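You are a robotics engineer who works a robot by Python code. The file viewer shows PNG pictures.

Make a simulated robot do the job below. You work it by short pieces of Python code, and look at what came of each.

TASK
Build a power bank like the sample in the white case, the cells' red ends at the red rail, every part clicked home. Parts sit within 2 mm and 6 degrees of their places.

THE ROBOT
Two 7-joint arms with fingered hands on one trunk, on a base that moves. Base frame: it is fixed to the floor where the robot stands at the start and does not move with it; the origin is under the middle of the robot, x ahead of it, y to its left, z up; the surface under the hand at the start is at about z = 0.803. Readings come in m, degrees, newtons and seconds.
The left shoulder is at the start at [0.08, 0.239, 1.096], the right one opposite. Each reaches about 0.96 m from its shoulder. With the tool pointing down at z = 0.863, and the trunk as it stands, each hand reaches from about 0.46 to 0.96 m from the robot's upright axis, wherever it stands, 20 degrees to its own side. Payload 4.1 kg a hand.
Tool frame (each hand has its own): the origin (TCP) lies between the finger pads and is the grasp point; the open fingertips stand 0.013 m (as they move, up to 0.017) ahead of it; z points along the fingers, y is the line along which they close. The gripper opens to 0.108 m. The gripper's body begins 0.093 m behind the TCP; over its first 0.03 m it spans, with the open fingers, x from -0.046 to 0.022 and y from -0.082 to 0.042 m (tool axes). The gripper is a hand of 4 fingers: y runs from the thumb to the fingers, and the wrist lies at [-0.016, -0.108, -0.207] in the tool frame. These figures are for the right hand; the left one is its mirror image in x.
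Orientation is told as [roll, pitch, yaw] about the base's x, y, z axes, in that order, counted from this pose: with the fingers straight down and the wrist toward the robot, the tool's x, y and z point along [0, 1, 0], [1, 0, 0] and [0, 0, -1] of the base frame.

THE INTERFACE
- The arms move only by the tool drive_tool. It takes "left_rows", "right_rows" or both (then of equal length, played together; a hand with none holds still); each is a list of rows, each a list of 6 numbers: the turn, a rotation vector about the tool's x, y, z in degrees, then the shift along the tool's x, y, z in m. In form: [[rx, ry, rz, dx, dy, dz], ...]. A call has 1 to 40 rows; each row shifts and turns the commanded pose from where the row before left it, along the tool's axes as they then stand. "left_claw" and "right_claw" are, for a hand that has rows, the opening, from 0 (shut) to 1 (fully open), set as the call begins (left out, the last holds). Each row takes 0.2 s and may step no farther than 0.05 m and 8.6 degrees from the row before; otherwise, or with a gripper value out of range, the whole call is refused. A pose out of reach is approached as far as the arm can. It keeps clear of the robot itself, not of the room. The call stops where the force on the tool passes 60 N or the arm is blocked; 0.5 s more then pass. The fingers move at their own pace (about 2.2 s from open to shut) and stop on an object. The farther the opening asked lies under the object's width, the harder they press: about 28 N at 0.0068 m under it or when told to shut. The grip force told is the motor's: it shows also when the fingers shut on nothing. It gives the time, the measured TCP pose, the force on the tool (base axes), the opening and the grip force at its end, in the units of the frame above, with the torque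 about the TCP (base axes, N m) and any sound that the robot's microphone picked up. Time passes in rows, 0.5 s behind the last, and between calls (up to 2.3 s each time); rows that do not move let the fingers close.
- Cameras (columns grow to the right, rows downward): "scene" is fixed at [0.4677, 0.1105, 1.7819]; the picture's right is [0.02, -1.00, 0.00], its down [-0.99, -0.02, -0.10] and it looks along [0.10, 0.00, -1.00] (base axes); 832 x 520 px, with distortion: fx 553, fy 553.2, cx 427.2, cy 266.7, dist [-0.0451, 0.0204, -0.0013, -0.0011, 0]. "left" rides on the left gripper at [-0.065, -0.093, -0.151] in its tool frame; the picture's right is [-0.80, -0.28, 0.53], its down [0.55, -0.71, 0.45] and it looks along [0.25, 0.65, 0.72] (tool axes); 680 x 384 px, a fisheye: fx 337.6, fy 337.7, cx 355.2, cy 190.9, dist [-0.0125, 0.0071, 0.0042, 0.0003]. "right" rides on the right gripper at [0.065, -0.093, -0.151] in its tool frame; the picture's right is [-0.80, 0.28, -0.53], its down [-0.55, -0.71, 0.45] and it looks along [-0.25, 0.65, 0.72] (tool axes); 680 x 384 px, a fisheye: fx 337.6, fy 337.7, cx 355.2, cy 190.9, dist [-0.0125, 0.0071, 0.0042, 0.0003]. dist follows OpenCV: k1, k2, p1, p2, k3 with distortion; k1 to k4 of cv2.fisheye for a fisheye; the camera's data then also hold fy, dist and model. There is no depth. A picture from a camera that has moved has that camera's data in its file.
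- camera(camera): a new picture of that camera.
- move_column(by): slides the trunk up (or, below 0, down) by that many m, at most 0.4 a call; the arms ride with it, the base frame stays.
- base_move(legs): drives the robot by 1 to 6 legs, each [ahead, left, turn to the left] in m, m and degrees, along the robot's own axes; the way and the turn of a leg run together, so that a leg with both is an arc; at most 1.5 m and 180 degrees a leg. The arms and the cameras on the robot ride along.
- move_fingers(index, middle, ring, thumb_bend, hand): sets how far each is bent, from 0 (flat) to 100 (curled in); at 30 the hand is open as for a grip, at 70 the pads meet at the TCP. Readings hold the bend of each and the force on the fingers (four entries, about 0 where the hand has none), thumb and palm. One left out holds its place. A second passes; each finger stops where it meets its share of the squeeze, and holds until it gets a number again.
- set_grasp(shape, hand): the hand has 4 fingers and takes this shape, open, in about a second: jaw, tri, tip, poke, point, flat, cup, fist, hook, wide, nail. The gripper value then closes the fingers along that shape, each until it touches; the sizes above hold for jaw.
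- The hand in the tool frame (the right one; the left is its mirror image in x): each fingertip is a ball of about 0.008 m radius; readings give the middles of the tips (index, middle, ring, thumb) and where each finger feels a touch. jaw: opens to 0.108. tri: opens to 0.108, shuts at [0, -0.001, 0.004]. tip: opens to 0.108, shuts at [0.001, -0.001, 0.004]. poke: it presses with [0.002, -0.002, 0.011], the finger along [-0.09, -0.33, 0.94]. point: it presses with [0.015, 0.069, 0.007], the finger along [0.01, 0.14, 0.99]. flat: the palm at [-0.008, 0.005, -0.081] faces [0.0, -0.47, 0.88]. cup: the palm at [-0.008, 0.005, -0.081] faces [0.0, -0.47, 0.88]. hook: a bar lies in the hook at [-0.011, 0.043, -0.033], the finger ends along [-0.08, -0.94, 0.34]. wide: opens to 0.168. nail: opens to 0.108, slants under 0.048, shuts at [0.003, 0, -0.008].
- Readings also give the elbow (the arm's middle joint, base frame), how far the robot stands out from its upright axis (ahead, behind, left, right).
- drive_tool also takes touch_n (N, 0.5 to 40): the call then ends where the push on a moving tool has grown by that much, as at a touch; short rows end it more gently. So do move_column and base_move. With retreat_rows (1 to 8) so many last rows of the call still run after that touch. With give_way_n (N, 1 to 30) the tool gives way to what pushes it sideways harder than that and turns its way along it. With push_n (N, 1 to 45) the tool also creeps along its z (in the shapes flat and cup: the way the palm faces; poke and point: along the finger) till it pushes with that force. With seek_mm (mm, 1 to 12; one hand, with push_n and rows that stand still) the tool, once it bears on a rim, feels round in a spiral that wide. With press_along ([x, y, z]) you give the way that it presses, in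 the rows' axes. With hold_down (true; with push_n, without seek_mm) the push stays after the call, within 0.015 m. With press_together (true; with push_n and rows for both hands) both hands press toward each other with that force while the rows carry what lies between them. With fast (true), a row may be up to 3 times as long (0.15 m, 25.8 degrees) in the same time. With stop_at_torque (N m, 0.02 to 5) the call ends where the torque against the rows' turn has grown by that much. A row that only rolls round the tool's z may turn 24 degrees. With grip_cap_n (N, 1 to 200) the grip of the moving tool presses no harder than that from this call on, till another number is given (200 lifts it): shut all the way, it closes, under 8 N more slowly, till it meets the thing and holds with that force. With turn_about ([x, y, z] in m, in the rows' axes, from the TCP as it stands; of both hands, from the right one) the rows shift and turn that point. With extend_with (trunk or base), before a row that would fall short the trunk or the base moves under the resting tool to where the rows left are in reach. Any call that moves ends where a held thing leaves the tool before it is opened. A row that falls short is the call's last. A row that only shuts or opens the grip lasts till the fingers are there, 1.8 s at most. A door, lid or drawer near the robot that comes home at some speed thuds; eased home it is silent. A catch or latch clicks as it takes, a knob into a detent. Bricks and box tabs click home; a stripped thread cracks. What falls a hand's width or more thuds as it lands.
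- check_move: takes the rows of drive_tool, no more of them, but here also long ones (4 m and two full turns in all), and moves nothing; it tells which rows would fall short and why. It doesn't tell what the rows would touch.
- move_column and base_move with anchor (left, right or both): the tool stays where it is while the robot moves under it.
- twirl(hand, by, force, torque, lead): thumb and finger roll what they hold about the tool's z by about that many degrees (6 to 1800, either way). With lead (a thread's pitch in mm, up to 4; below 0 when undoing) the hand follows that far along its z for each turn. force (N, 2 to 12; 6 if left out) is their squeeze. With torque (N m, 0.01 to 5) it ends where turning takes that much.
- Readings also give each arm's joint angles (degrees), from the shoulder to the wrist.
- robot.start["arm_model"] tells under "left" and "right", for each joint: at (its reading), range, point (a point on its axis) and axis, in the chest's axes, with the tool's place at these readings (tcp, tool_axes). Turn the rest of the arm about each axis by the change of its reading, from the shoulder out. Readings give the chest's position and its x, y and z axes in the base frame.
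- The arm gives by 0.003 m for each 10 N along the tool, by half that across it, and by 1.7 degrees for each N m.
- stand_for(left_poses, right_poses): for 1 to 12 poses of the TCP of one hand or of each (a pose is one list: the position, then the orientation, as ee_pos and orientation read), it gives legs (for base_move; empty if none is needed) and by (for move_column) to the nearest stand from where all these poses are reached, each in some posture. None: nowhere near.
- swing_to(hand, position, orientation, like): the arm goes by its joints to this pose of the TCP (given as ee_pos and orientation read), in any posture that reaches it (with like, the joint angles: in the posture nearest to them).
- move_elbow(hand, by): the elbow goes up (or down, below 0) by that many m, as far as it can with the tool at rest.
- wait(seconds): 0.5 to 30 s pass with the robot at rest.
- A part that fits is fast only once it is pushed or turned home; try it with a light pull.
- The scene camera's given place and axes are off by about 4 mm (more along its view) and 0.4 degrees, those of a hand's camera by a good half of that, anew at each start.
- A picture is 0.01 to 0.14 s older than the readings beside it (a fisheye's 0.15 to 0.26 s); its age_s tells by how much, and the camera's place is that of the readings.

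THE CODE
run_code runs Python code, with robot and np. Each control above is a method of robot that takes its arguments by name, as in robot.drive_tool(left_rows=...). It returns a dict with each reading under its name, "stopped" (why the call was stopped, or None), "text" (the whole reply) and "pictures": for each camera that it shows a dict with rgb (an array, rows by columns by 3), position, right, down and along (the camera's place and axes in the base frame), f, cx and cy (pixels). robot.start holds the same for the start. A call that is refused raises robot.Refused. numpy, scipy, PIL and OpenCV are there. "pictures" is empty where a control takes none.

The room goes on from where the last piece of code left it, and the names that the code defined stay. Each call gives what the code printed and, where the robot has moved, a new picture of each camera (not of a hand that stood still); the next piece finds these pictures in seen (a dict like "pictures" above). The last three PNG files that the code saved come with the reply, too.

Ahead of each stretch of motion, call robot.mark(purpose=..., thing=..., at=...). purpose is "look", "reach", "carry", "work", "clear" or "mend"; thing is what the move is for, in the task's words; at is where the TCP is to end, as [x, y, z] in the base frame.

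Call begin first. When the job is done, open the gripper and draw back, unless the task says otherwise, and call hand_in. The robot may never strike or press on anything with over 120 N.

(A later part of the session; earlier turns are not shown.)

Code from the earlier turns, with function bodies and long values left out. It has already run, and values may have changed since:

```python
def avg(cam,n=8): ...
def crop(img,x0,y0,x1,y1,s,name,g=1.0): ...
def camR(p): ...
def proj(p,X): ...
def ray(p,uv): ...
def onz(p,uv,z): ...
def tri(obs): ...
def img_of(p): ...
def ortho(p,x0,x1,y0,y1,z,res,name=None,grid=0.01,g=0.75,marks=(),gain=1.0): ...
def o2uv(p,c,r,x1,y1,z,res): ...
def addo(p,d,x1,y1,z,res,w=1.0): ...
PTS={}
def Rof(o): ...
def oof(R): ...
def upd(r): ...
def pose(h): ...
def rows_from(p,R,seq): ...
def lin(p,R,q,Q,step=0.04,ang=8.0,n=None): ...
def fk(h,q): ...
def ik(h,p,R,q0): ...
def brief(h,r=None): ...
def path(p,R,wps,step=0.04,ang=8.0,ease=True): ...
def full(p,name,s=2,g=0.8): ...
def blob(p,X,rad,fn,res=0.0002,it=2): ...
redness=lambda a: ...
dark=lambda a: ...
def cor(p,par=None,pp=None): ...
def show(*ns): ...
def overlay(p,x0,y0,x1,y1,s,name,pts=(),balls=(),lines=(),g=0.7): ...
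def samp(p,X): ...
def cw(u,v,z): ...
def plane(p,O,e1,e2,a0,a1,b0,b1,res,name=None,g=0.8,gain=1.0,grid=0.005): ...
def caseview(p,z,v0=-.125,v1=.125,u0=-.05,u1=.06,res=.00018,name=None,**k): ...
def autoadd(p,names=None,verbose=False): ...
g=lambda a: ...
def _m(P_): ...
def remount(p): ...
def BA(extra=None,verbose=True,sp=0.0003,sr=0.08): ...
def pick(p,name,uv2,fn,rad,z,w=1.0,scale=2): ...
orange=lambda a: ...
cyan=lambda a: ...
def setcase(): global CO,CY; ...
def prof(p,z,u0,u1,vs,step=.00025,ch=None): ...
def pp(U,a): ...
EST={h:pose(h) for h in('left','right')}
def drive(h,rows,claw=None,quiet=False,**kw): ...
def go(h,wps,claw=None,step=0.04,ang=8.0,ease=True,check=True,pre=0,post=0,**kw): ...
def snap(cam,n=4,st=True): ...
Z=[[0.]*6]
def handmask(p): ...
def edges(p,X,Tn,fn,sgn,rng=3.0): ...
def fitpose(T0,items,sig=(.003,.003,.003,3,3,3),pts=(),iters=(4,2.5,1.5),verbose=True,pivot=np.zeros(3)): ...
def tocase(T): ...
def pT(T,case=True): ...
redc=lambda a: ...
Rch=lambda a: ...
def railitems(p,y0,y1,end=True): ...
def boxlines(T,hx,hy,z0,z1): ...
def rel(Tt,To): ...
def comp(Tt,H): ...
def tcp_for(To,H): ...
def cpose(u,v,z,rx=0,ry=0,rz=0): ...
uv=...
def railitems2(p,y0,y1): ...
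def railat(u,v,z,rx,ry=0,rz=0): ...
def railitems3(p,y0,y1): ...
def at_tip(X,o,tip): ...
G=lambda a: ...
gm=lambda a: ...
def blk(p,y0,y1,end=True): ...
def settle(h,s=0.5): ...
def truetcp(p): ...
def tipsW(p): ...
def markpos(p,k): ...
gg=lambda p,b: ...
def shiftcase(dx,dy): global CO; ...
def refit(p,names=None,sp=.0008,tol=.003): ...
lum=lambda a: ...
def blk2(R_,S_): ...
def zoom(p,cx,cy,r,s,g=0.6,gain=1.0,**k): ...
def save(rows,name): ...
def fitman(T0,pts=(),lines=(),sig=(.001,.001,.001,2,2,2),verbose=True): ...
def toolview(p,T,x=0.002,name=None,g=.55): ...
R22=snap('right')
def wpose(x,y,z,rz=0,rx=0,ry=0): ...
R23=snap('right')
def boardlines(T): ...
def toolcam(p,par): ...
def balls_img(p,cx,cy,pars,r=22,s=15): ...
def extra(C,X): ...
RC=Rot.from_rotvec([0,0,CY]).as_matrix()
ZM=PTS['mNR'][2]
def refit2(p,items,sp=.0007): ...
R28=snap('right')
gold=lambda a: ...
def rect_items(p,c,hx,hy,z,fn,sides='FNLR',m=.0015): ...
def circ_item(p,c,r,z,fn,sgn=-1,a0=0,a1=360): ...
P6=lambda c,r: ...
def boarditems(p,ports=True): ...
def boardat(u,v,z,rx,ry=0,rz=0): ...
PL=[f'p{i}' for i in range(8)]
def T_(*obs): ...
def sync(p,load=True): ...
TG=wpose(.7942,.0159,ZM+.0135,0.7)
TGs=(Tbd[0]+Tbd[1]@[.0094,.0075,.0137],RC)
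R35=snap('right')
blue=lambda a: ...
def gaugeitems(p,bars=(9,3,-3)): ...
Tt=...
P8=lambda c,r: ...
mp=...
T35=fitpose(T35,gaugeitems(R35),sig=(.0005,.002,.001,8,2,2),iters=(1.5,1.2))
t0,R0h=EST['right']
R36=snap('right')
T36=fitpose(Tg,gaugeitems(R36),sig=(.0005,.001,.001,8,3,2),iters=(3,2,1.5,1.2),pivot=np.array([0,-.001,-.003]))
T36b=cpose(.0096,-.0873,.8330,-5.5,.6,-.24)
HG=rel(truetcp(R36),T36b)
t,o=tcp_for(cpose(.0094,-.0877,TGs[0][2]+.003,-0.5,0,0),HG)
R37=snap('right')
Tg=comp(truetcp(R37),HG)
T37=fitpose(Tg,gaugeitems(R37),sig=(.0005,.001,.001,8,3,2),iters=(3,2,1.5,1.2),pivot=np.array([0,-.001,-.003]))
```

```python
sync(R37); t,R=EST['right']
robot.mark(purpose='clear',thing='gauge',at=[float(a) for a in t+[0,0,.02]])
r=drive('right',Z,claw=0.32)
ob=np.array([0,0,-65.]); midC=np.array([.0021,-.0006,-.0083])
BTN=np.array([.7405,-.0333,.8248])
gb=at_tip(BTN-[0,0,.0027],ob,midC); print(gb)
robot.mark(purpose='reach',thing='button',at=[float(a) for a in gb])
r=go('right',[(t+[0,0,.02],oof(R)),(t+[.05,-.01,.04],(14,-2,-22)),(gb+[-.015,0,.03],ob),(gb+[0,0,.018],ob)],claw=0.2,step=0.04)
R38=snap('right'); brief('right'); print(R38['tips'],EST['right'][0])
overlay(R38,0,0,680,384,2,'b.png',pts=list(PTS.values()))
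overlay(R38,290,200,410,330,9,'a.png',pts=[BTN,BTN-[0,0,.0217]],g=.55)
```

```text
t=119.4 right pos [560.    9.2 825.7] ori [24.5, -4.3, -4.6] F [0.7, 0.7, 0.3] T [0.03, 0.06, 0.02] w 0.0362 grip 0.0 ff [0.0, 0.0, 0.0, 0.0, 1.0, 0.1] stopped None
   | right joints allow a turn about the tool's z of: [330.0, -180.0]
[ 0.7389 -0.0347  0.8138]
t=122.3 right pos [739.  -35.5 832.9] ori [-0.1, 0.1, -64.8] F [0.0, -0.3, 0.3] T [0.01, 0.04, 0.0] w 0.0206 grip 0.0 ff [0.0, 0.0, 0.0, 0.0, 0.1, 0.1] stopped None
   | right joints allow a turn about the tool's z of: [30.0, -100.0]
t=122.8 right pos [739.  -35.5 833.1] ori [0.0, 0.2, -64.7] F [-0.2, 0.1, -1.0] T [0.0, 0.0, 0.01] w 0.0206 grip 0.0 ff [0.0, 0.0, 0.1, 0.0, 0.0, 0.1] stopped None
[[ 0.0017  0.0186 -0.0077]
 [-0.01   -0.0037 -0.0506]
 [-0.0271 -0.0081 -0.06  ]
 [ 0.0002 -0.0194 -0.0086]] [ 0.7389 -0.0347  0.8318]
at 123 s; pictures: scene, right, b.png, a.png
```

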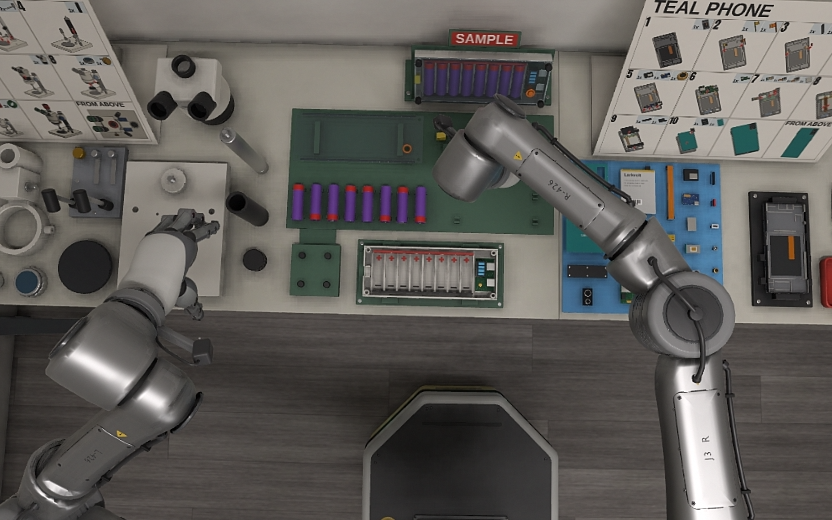

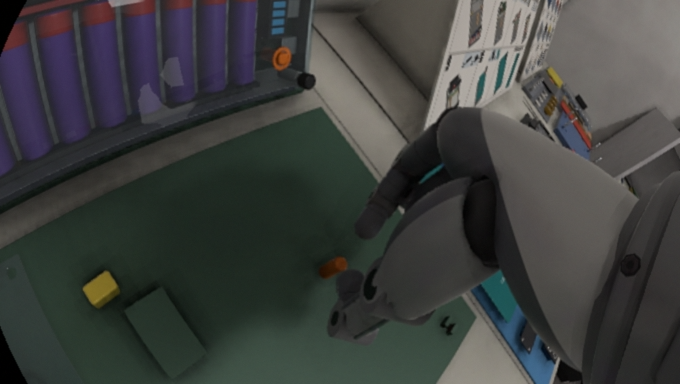

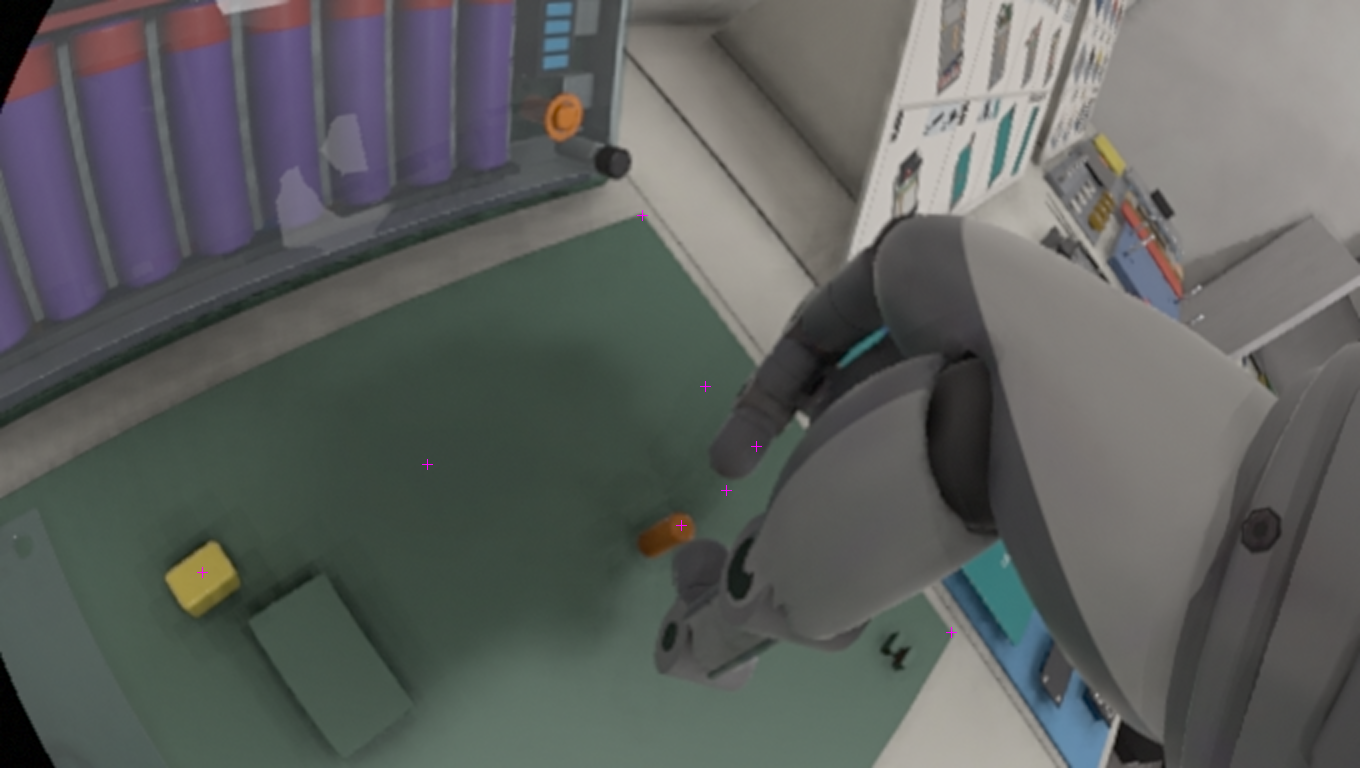

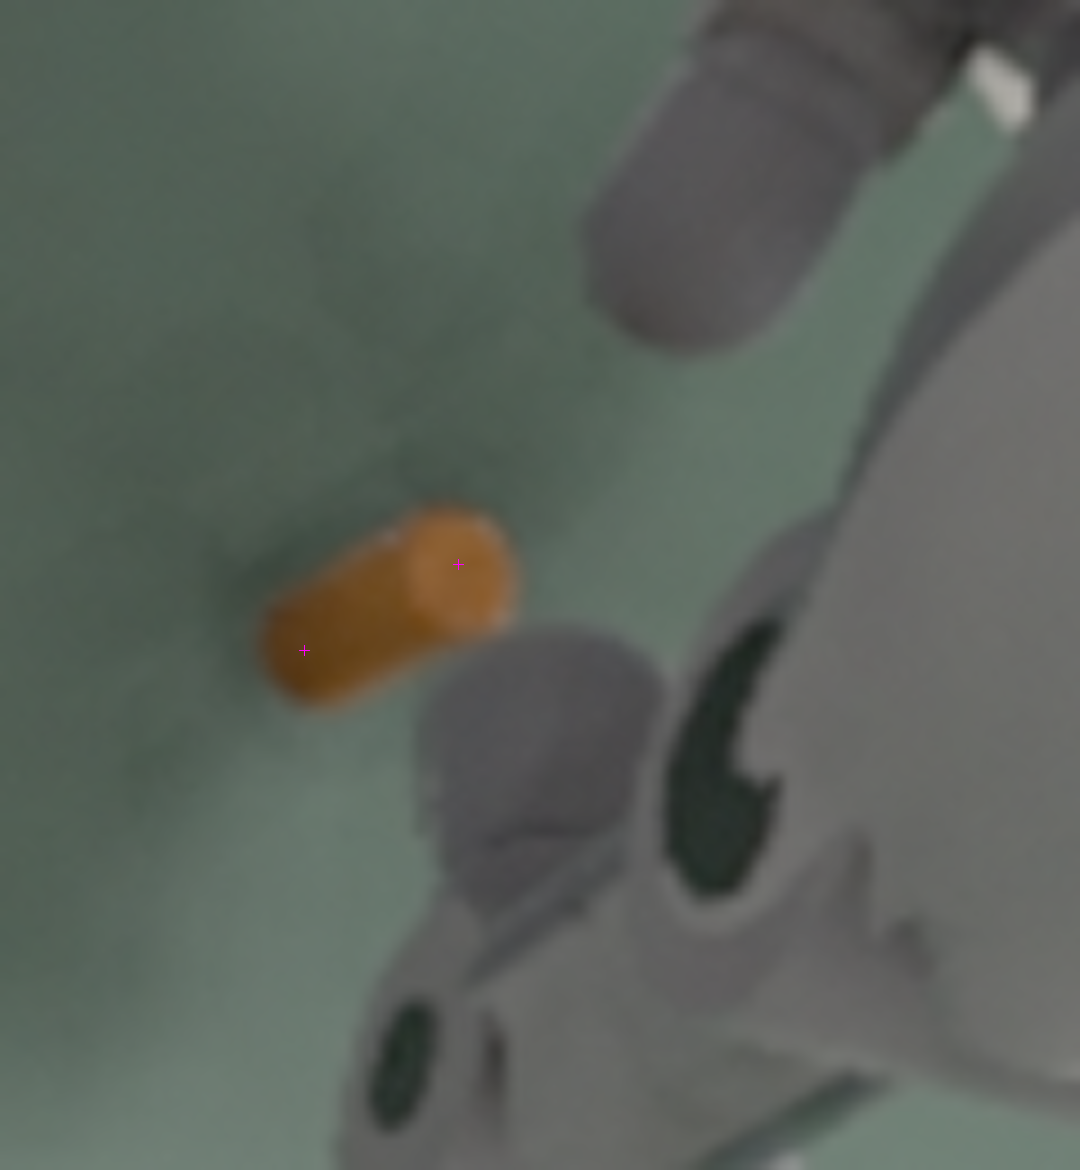

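```python
import inspect
print(R38.keys() if hasattr(R38,'keys') else type(R38))
full(R38,'a.png',s=2)
Sx=snap('scene')
full(Sx,'b.png',s=2)
print(go.__doc__, snap.__doc__)
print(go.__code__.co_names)
print(tipsW(R38))
```

```text
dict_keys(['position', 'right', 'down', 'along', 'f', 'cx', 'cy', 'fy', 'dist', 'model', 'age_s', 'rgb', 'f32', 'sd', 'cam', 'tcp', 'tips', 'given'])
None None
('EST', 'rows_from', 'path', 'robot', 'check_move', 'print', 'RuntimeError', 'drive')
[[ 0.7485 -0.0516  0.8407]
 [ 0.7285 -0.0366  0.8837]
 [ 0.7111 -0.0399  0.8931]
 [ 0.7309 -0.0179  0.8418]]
at 123 s; pictures: scene, a.png, b.png
```

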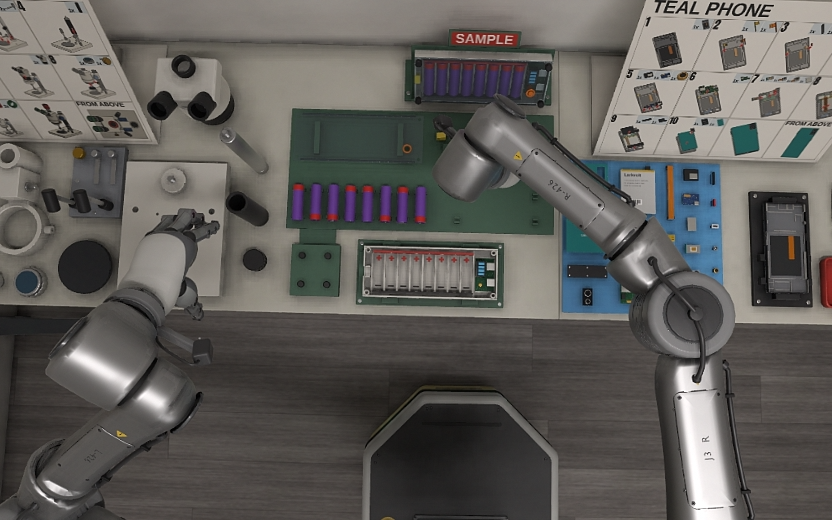

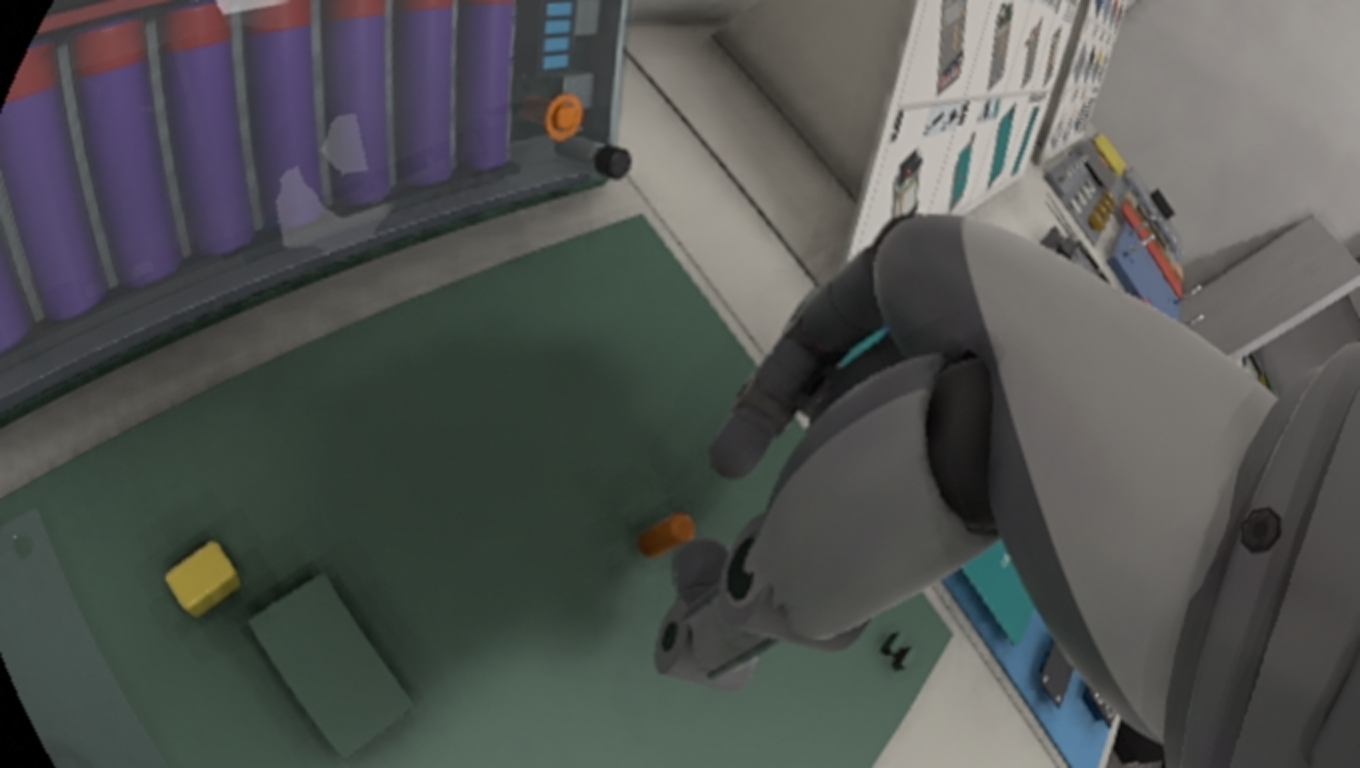

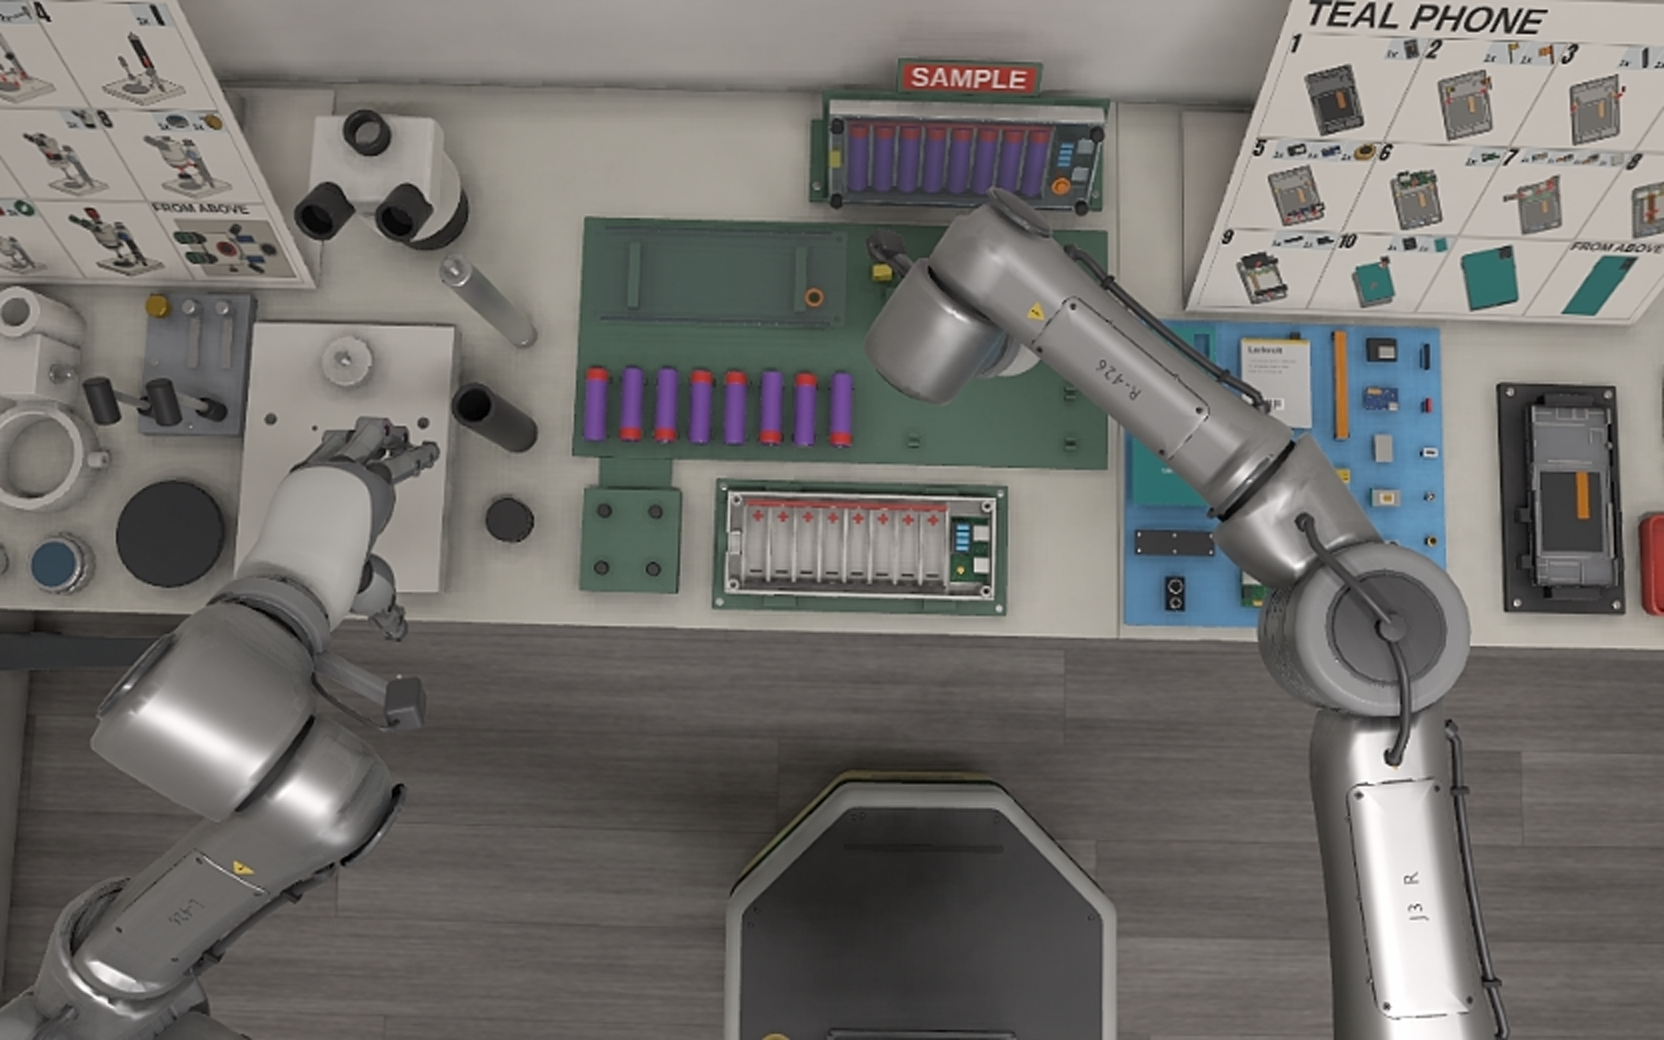

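```python
robot.mark(purpose='reach',thing='button',at=[float(x) for x in gb])
r=go('right',[(gb,ob)],step=0.008,touch_n=6)
brief('right',r)
r=drive('right',[Z],claw=0.0,grip_cap_n=6)
brief('right',r)
R39=snap('right')
print(tipsW(R39))
full(R39,'a.png',s=2)
uv=proj(R39,np.array([0.7405,-0.0333,0.818]))
print(uv)
```

```text
t=124.5 right pos [738.3 -35.2 813.3] ori [0.1, 0.2, -64.6] F [0.2, 0.0, 0.8] T [0.0, -0.03, 0.02] w 0.0206 grip 0.0 ff [0.1, 0.0, 0.1, 0.0, 0.0, 0.0] stopped None
   | right joints allow a turn about the tool's z of: [30.0, -100.0]
t=124.5 right pos [738.3 -35.2 813.3] ori [0.1, 0.2, -64.6] F [0.2, 0.0, 0.8] T [0.0, -0.03, 0.02] w 0.0206 grip 0.0 ff [0.1, 0.0, 0.1, 0.0, 0.0, 0.0] stopped None
   | right joints allow a turn about the tool's z of: [30.0, -100.0]
Traceback (most recent call last):
  File "code75", line 4, in <module>
    r=drive('right',[Z],claw=0.0,grip_cap_n=6)
  File "code17", line 6, in drive
    r=upd(robot.drive_tool(**a,**kw)); LOG.append(r['text'])
          ~~~~~~~~~~~~~~~~^^^^^^^^^^
Refused: a row must be a list of 6 entries
at 125 s; pictures: scene, right
```

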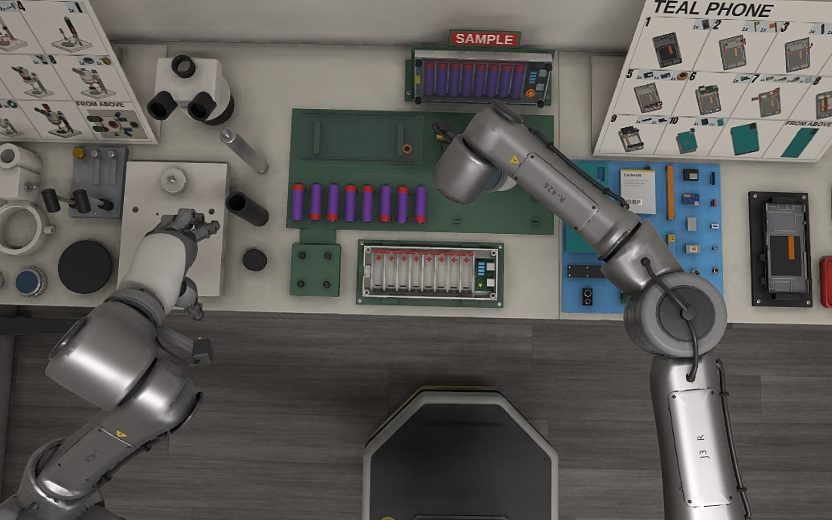

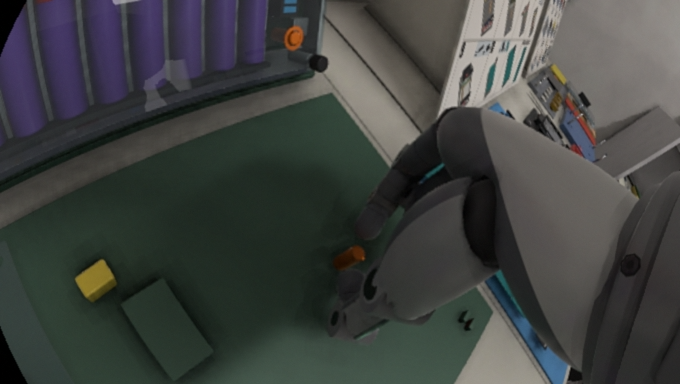

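```python
print(Z)
R39=snap('right')
print(tipsW(R39))
def cyl(c,r,z0,z1,n=24):
    a=np.linspace(0,2*np.pi,n+1)
    L=[]
    for z in (z0,z1):
        P=np.stack([c[0]+r*np.cos(a),c[1]+r*np.sin(a),np.full_like(a,z)],1)
        L+= [(P[i],P[i+1]) for i in range(n)]
    return L
uv=proj(R39,np.array([0.7405,-0.0333,0.818])); print(uv)
x0,y0=int(uv[0])-45,int(uv[1])-45
overlay(R39,x0,y0,x0+90,y0+90,10,'a.png',lines=cyl(BTN,0.0046,ZM,BTN[2]))
tw=tipsW(R39); print((tw[0]+tw[3])/2, np.linalg.norm(tw[0]-tw[3]))
```

```text
[[0.0, 0.0, 0.0, 0.0, 0.0, 0.0]]
[[ 0.7478 -0.0512  0.8211]
 [ 0.7276 -0.0362  0.864 ]
 [ 0.7103 -0.0395  0.8734]
 [ 0.7302 -0.0175  0.822 ]]
[350.6491 254.4587]
[ 0.739  -0.0344  0.8216] 0.03804024184991465
at 125 s; pictures: scene, a.png
```

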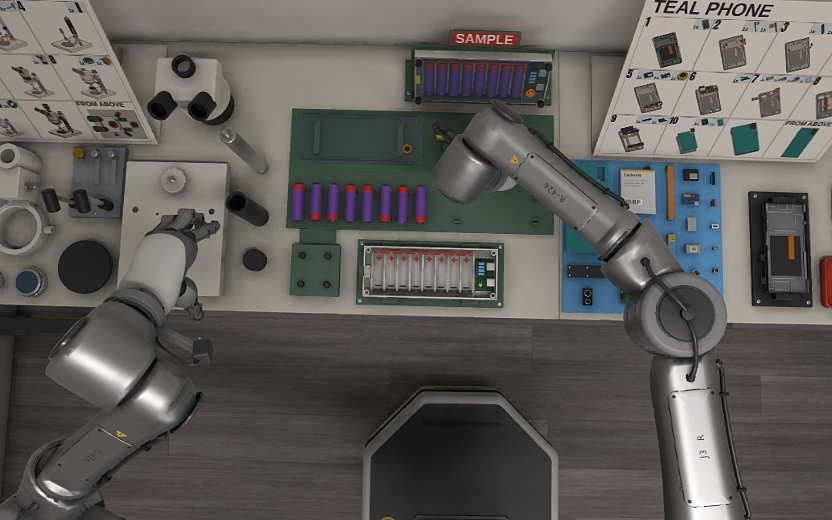

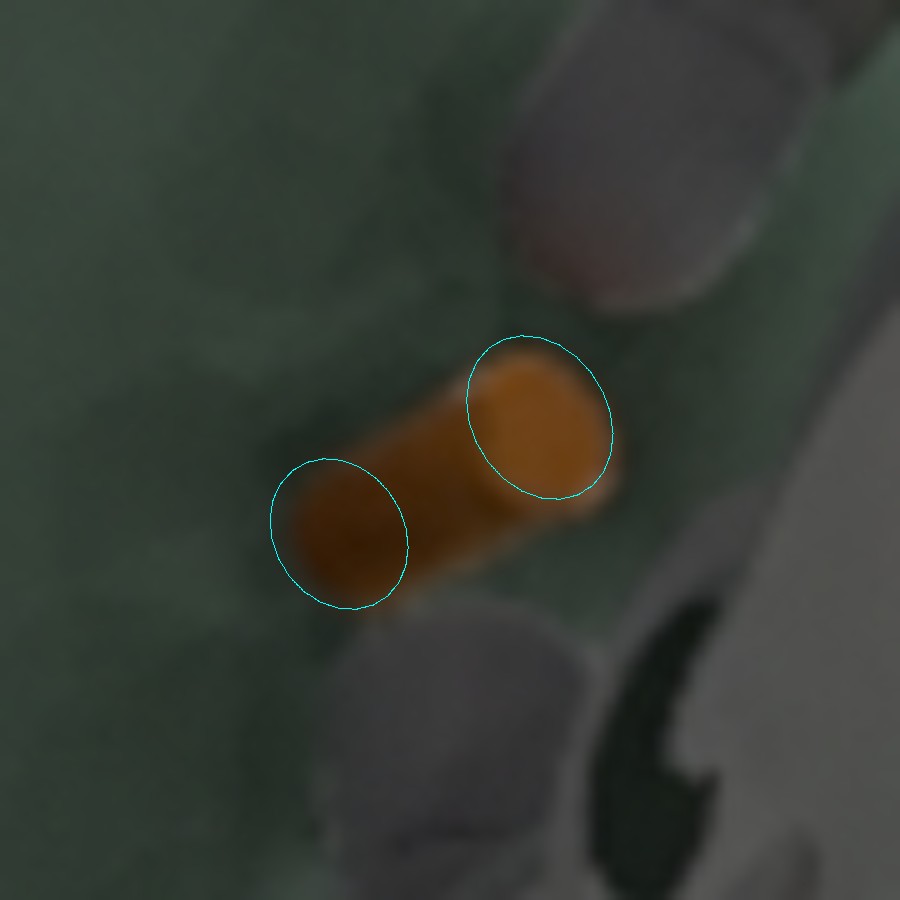

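```python
r=drive('right',Z,claw=0.0,grip_cap_n=6)
R40=snap('right')
print(tipsW(R40), R40['tips'])
overlay(R40,x0,y0,x0+90,y0+90,10,'a.png',lines=cyl(BTN,0.0046,ZM,BTN[2]))
print(r['text'])
```

```text
t=126.5 right pos [738.3 -35.  813.5] ori [0.1, 0.1, -64.6] F [0.3, 0.7, -0.2] T [0.02, -0.02, 0.02] w 0.0039 grip 6.2 ff [5.4, 0.1, 0.0, 0.0, 5.6, 0.0] stopped None
   | right joints allow a turn about the tool's z of: [30.0, -100.0]
[[ 0.7453 -0.0429  0.8204]
 [ 0.728  -0.0353  0.8754]
 [ 0.7116 -0.0417  0.8836]
 [ 0.7356 -0.0248  0.8231]] [[ 0.003   0.01   -0.0069]
 [-0.0093 -0.0043 -0.0619]
 [-0.0268 -0.0056 -0.0701]
 [ 0.002  -0.0105 -0.0096]]
time: 126.5
left_ee_pos: [0.5336, 0.4136, 1.0205]
left_orientation: [-0.1, 0.2, 0.1]
left_ft_force: [-0.4, -0.3, -0.1]
left_mean force: [-0.16, -0.16, 0.06]
left_torque: [-0.01, 0.01, -0.01]
left_width: 0.1075
left_grip_force: 0.1
left_shape: jaw
left_bend: [30.0, 30.0, 30.0, 30.0]
left_finger forces: [0.0, 0.1, 0.1, 0.1, 0.0, 0.0]
left_fingertips: [[-0.0095, 0.0606, 0.0036], [0.0095, 0.062, 0.0045], [0.0281, 0.0629, 0.0002], [0.0073, -0.0607, 0.0023]]
left_joint angles: [25.8, 74.8, 3.9, 132.0, 70.7, -95.5, 46.0]
left_elbow: [0.1978, 0.5998, 1.0318]
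right_ee_pos: [0.7383, -0.035, 0.8135]
right_orientation: [0.1, 0.1, -64.6]
right_ft_force: [0.3, 0.7, -0.2]
right_mean force: [-0.08, -0.03, 0.07]
right_torque: [0.02, -0.02, 0.02]
right_width: 0.0039
right_grip_force: 6.2
right_shape: nail
right_bend: [73.0, 97.0, 99.0, 29.0]
right_finger forces: [5.4, 0.1, 0.0, 0.0, 5.6, 0.0]
right_fingertips: [[0.003, 0.01, -0.0069], [-0.0089, -0.0036, -0.0572], [-0.0266, -0.0068, -0.0651], [0.002, -0.0105, -0.0096]]
right_touch: [[0.0037, 0.0049, -0.008], -, -, [0.0032, -0.004, -0.0078]]
right_joint angles: [87.5, 16.6, -79.3, 48.3, -121.7, 97.8, -67.4]
right_elbow: [0.4756, -0.2013, 1.097]
right joints allow a turn about the tool's z of: [30.0, -100.0]
trunk travel left (down, up): [-0.606, 0.334]
robot x, y, heading: [-0.0004, -0.0036, 0.0]
stands out: [0.779, 0.289, 0.683, 0.304]
chest position: [0.0048, 0.0031, 1.0971]
chest axes: [[1.0, 0.0, -0.0042], [0.0, 1.0, -0.002], [0.0042, 0.002, 1.0]]
at 127 s; pictures: scene, right, a.png
```

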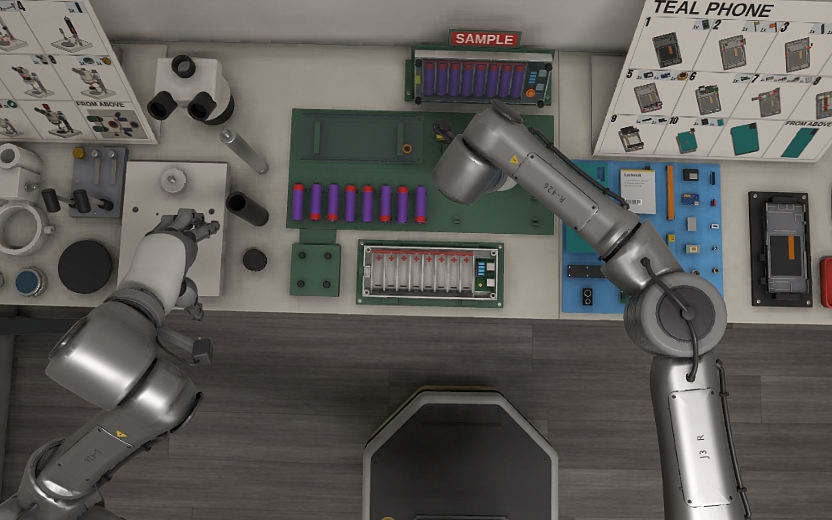

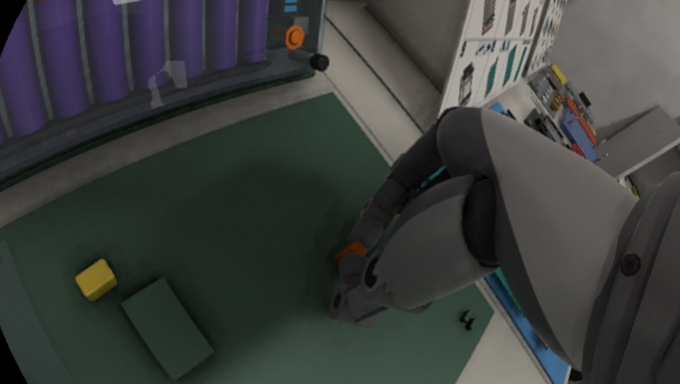

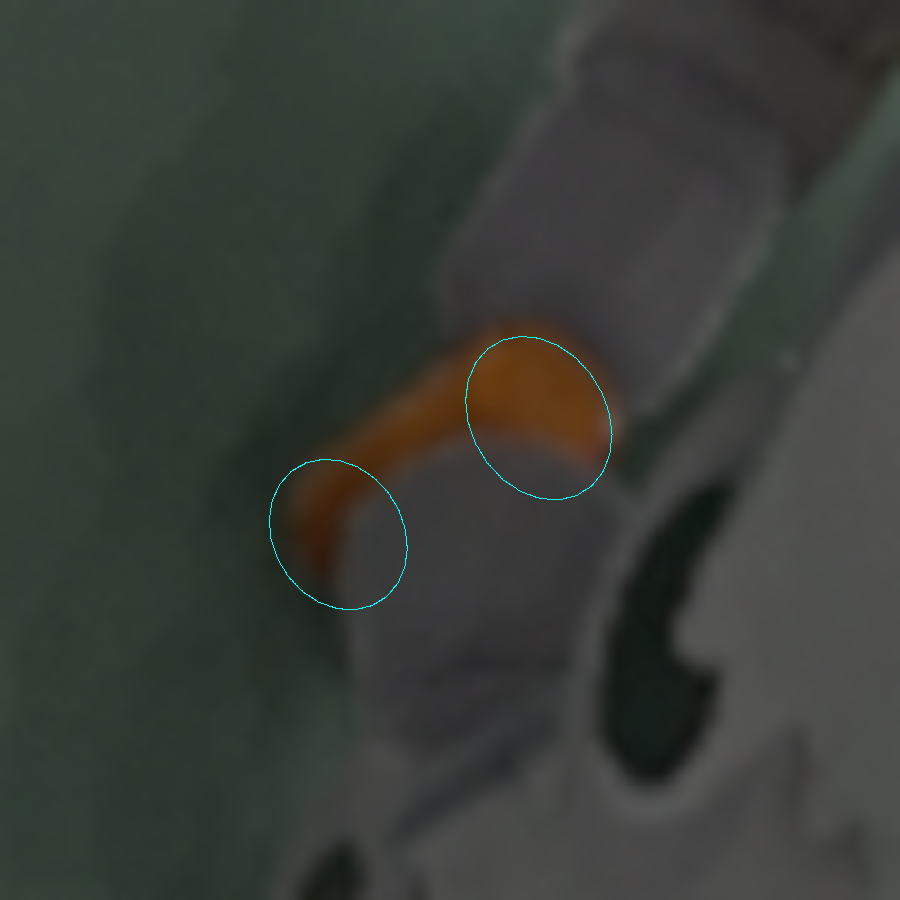

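```python
Hb=np.array([0.0034,0.0004,0.0105])   # button bottom in the tool frame
DOT=cw(-0.0178,-0.0880,0.8133)
ob2=(0,0,-60)
tb=at_tip(DOT,ob2,Hb); print(DOT,tb)
robot.mark(purpose='carry',thing='button',at=[float(x) for x in tb])
p0=EST['right'][0]
r=go('right',[(p0+[0,0,0.02],ob),(p0+[-0.03,0.006,0.05],ob),(tb+[0.02,-0.004,0.045],ob2),(tb+[0,0,0.028],ob2),(tb+[0,0,0.011],ob2)],step=0.03)
R41=snap('right')
print(R41['tips'], [l for l in r['text'].split('\n') if 'right_touch' in l])
full(R41,'a.png',s=2)
```

```text
[0.5331 0.0107 0.8133] [0.53   0.0093 0.8238]
t=129.8 right pos [529.2   9.  833.6] ori [0.1, 0.0, -59.7] F [0.2, 0.1, 0.3] T [0.05, 0.0, -0.03] w 0.004 grip 6.2 ff [5.3, 0.0, 0.1, 0.0, 5.5, 0.1] stopped None
   | right joints allow a turn about the tool's z of: [250.0, -110.0]
[[ 0.003   0.01   -0.0069]
 [-0.0089 -0.0022 -0.0625]
 [-0.0266 -0.0052 -0.07  ]
 [ 0.002  -0.0105 -0.0096]] ['right_touch: [[0.0043, 0.0047, -0.0075], -, -, [0.0029, -0.0039, -0.0083]]']
at 130 s; pictures: scene, right, a.png
```

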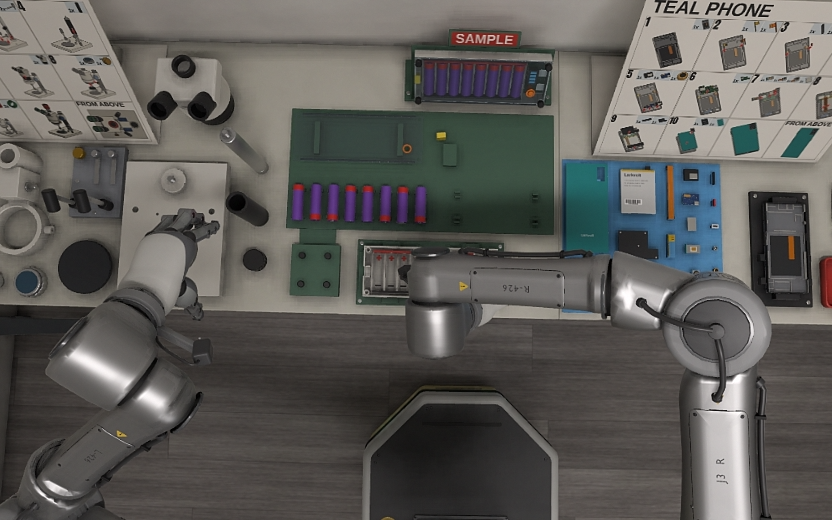

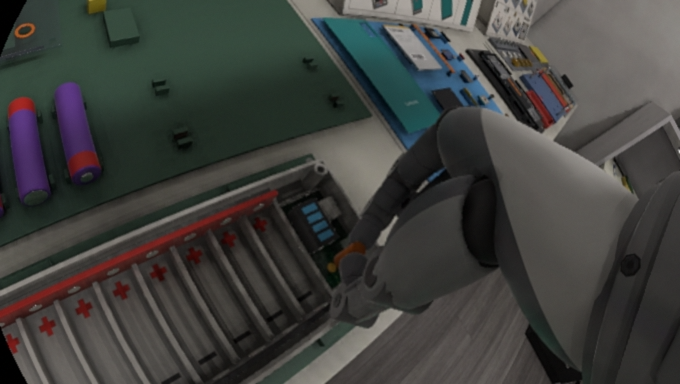

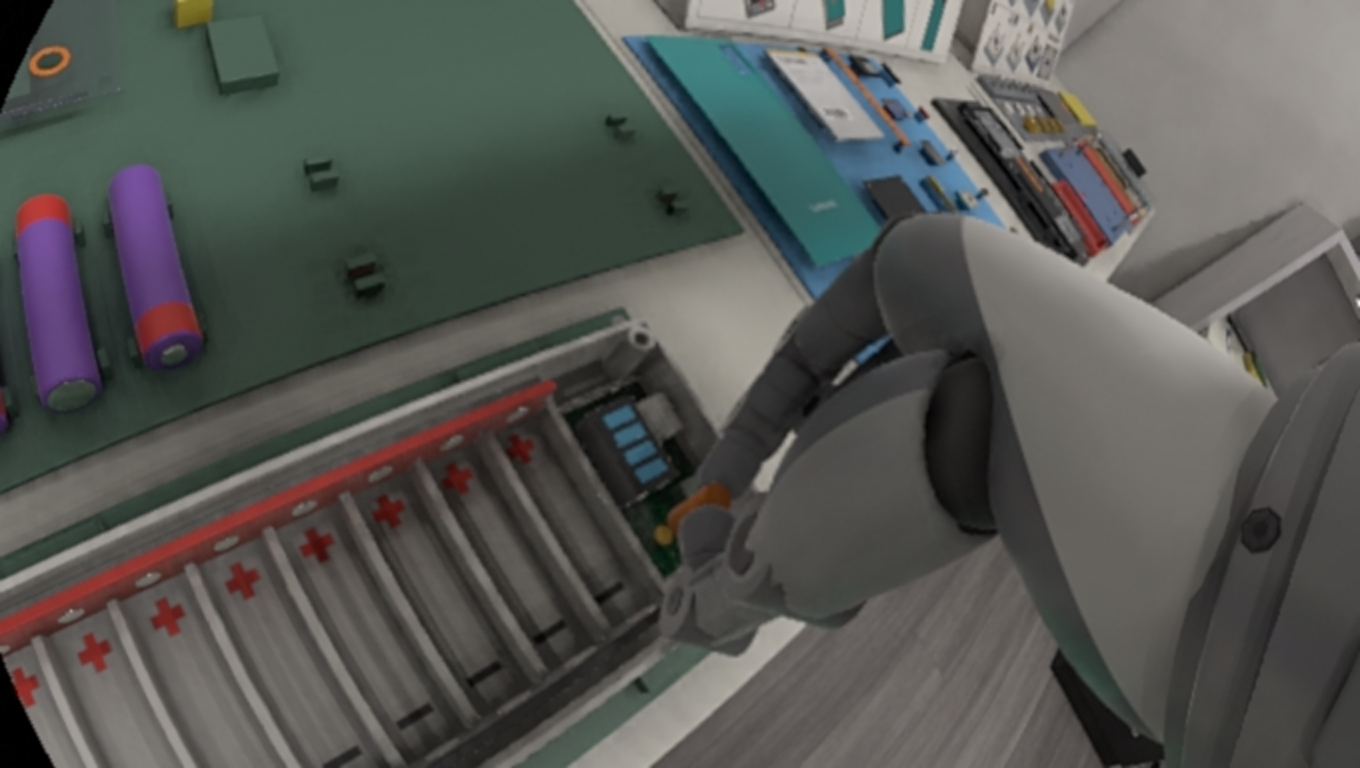

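```python
q=refit(R41,PL[1:]+['hFR'])
tt=truetcp(q); print('true tcp',tt[0],oof(tt[1]),'EST',EST['right'][0])
Bb=tt[0]+tt[1]@Hb; print('btn bottom',Bb,'dot',DOT)
overlay(q,x0-10,y0,x0+80,y0+90,10,'a.png',lines=cyl(Bb,0.0046,Bb[2],Bb[2]+0.0217)+cyl(DOT,0.0035,DOT[2],DOT[2]),g=0.55)
print(blob(q,DOT,0.007,gold))
```

```text
refit 8 [0.   0.01 0.07] [2.22 0.31 0.32] rms 0.07
Traceback (most recent call last):
  File "code79", line 2, in <module>
    tt=truetcp(q); print('true tcp',tt[0],oof(tt[1]),'EST',EST['right'][0])
  File "code33", line 5, in truetcp
    pp=PIC.get(id(p),np.zeros(6)); return p['tcp'][0]+pp[3:],Rot.from_rotvec(pp[:3]).as_matrix()@p['tcp'][1]
                                          ~^^^^^^^
TypeError: 'NoneType' object is not subscriptable
at 130 s; pictures: none, as the robot has not moved
```

```python
q=R41
tt=truetcp(q); print('true tcp',tt[0],oof(tt[1]),'EST',EST['right'][0])
Bb=tt[0]+tt[1]@Hb; print('btn bottom',Bb,'dot',DOT)
overlay(q,x0-10,y0,x0+80,y0+90,10,'a.png',lines=cyl(Bb,0.0046,Bb[2],Bb[2]+0.0217)+cyl(DOT,0.0035,DOT[2],DOT[2]),g=0.55)
print(blob(q,DOT,0.007,gold))
print(proj(q,DOT))
```

```text
true tcp [0.5316 0.009  0.8335] [  0.0944   0.0038 -59.6319] EST [0.53   0.0093 0.8348]
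btn bottom [0.5348 0.0104 0.823 ] dot [0.5331 0.0107 0.8133]
(array([333.5898, 264.2246]), array([0.5337, 0.0082, 0.8133]))
[327.8197 264.4183]
at 130 s; pictures: a.png
```

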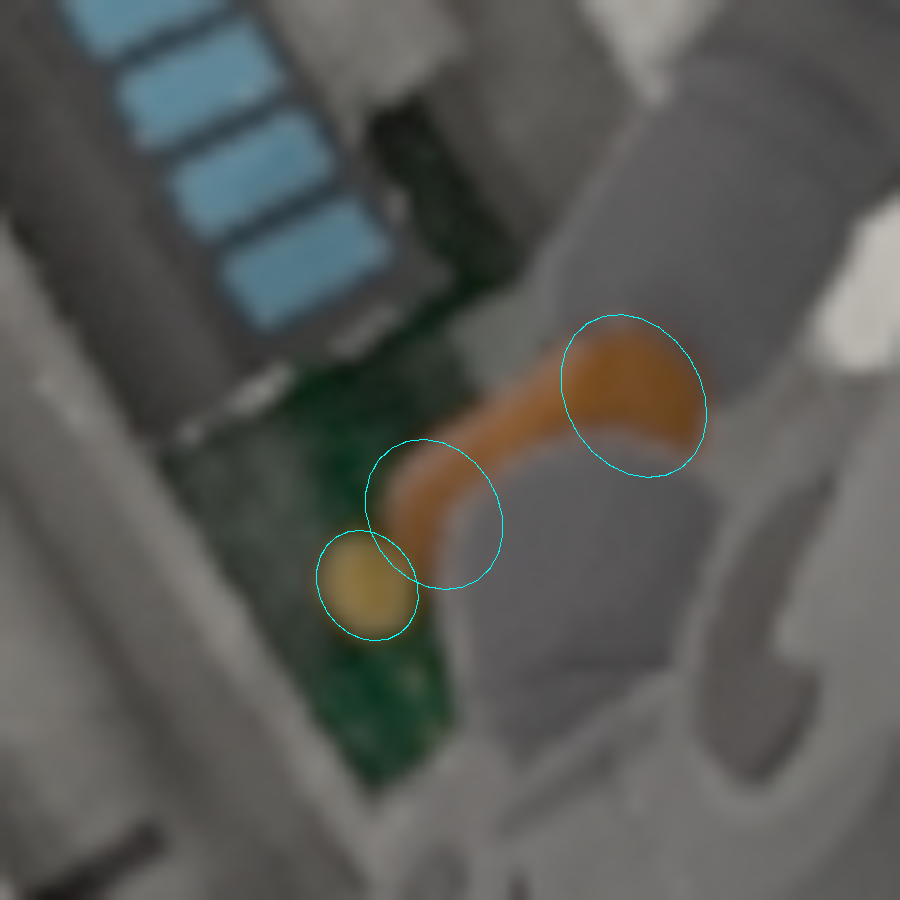

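```python
sync(R41); print(EST['right'][0])
Hb=np.array([0.0030,0.0003,0.0103])
tb=at_tip(DOT,ob2,Hb)
robot.mark(purpose='carry',thing='button',at=[float(x) for x in tb])
r=go('right',[(tb+[0,0,0.005],ob2),(tb+[0,0,0.002],ob2),(tb+[0,0,-0.002],ob2)],step=0.002,ease=False,touch_n=4)
print([l for l in r['text'].split('\n') if 'right_touch' in l or 'heard' in l])
R42=snap('right'); refit(R42,PL[1:]+['hFR'])
tt=truetcp(R42); Bb=tt[0]+tt[1]@Hb; print('btn bottom',Bb,'dot',DOT)
overlay(R42,x0-10,y0,x0+80,y0+90,10,'a.png',lines=cyl(DOT,0.0046,DOT[2],DOT[2]+0.0217),g=0.55)
```

```text
[0.5316 0.009  0.8335]
t=132.2 right pos [528.8   9.  823.5] ori [0.0, 0.1, -60.1] F [0.8, 0.6, 2.7] T [0.07, 0.03, -0.02] w 0.004 grip 5.5 ff [5.4, 0.0, 0.0, 0.0, 7.5, 0.0] stopped None
   | right joints allow a turn about the tool's z of: [240.0, -120.0]
['right_touch: [[0.0038, 0.0046, -0.0072], -, -, [0.0024, -0.0092, -0.007]]']
  refit 8 [ 0.03 -0.01 -0.07] [1.27 0.15 0.31] rms 0.03
btn bottom [0.5328 0.0104 0.8135] dot [0.5331 0.0107 0.8133]
at 133 s; pictures: scene, right, a.png
```

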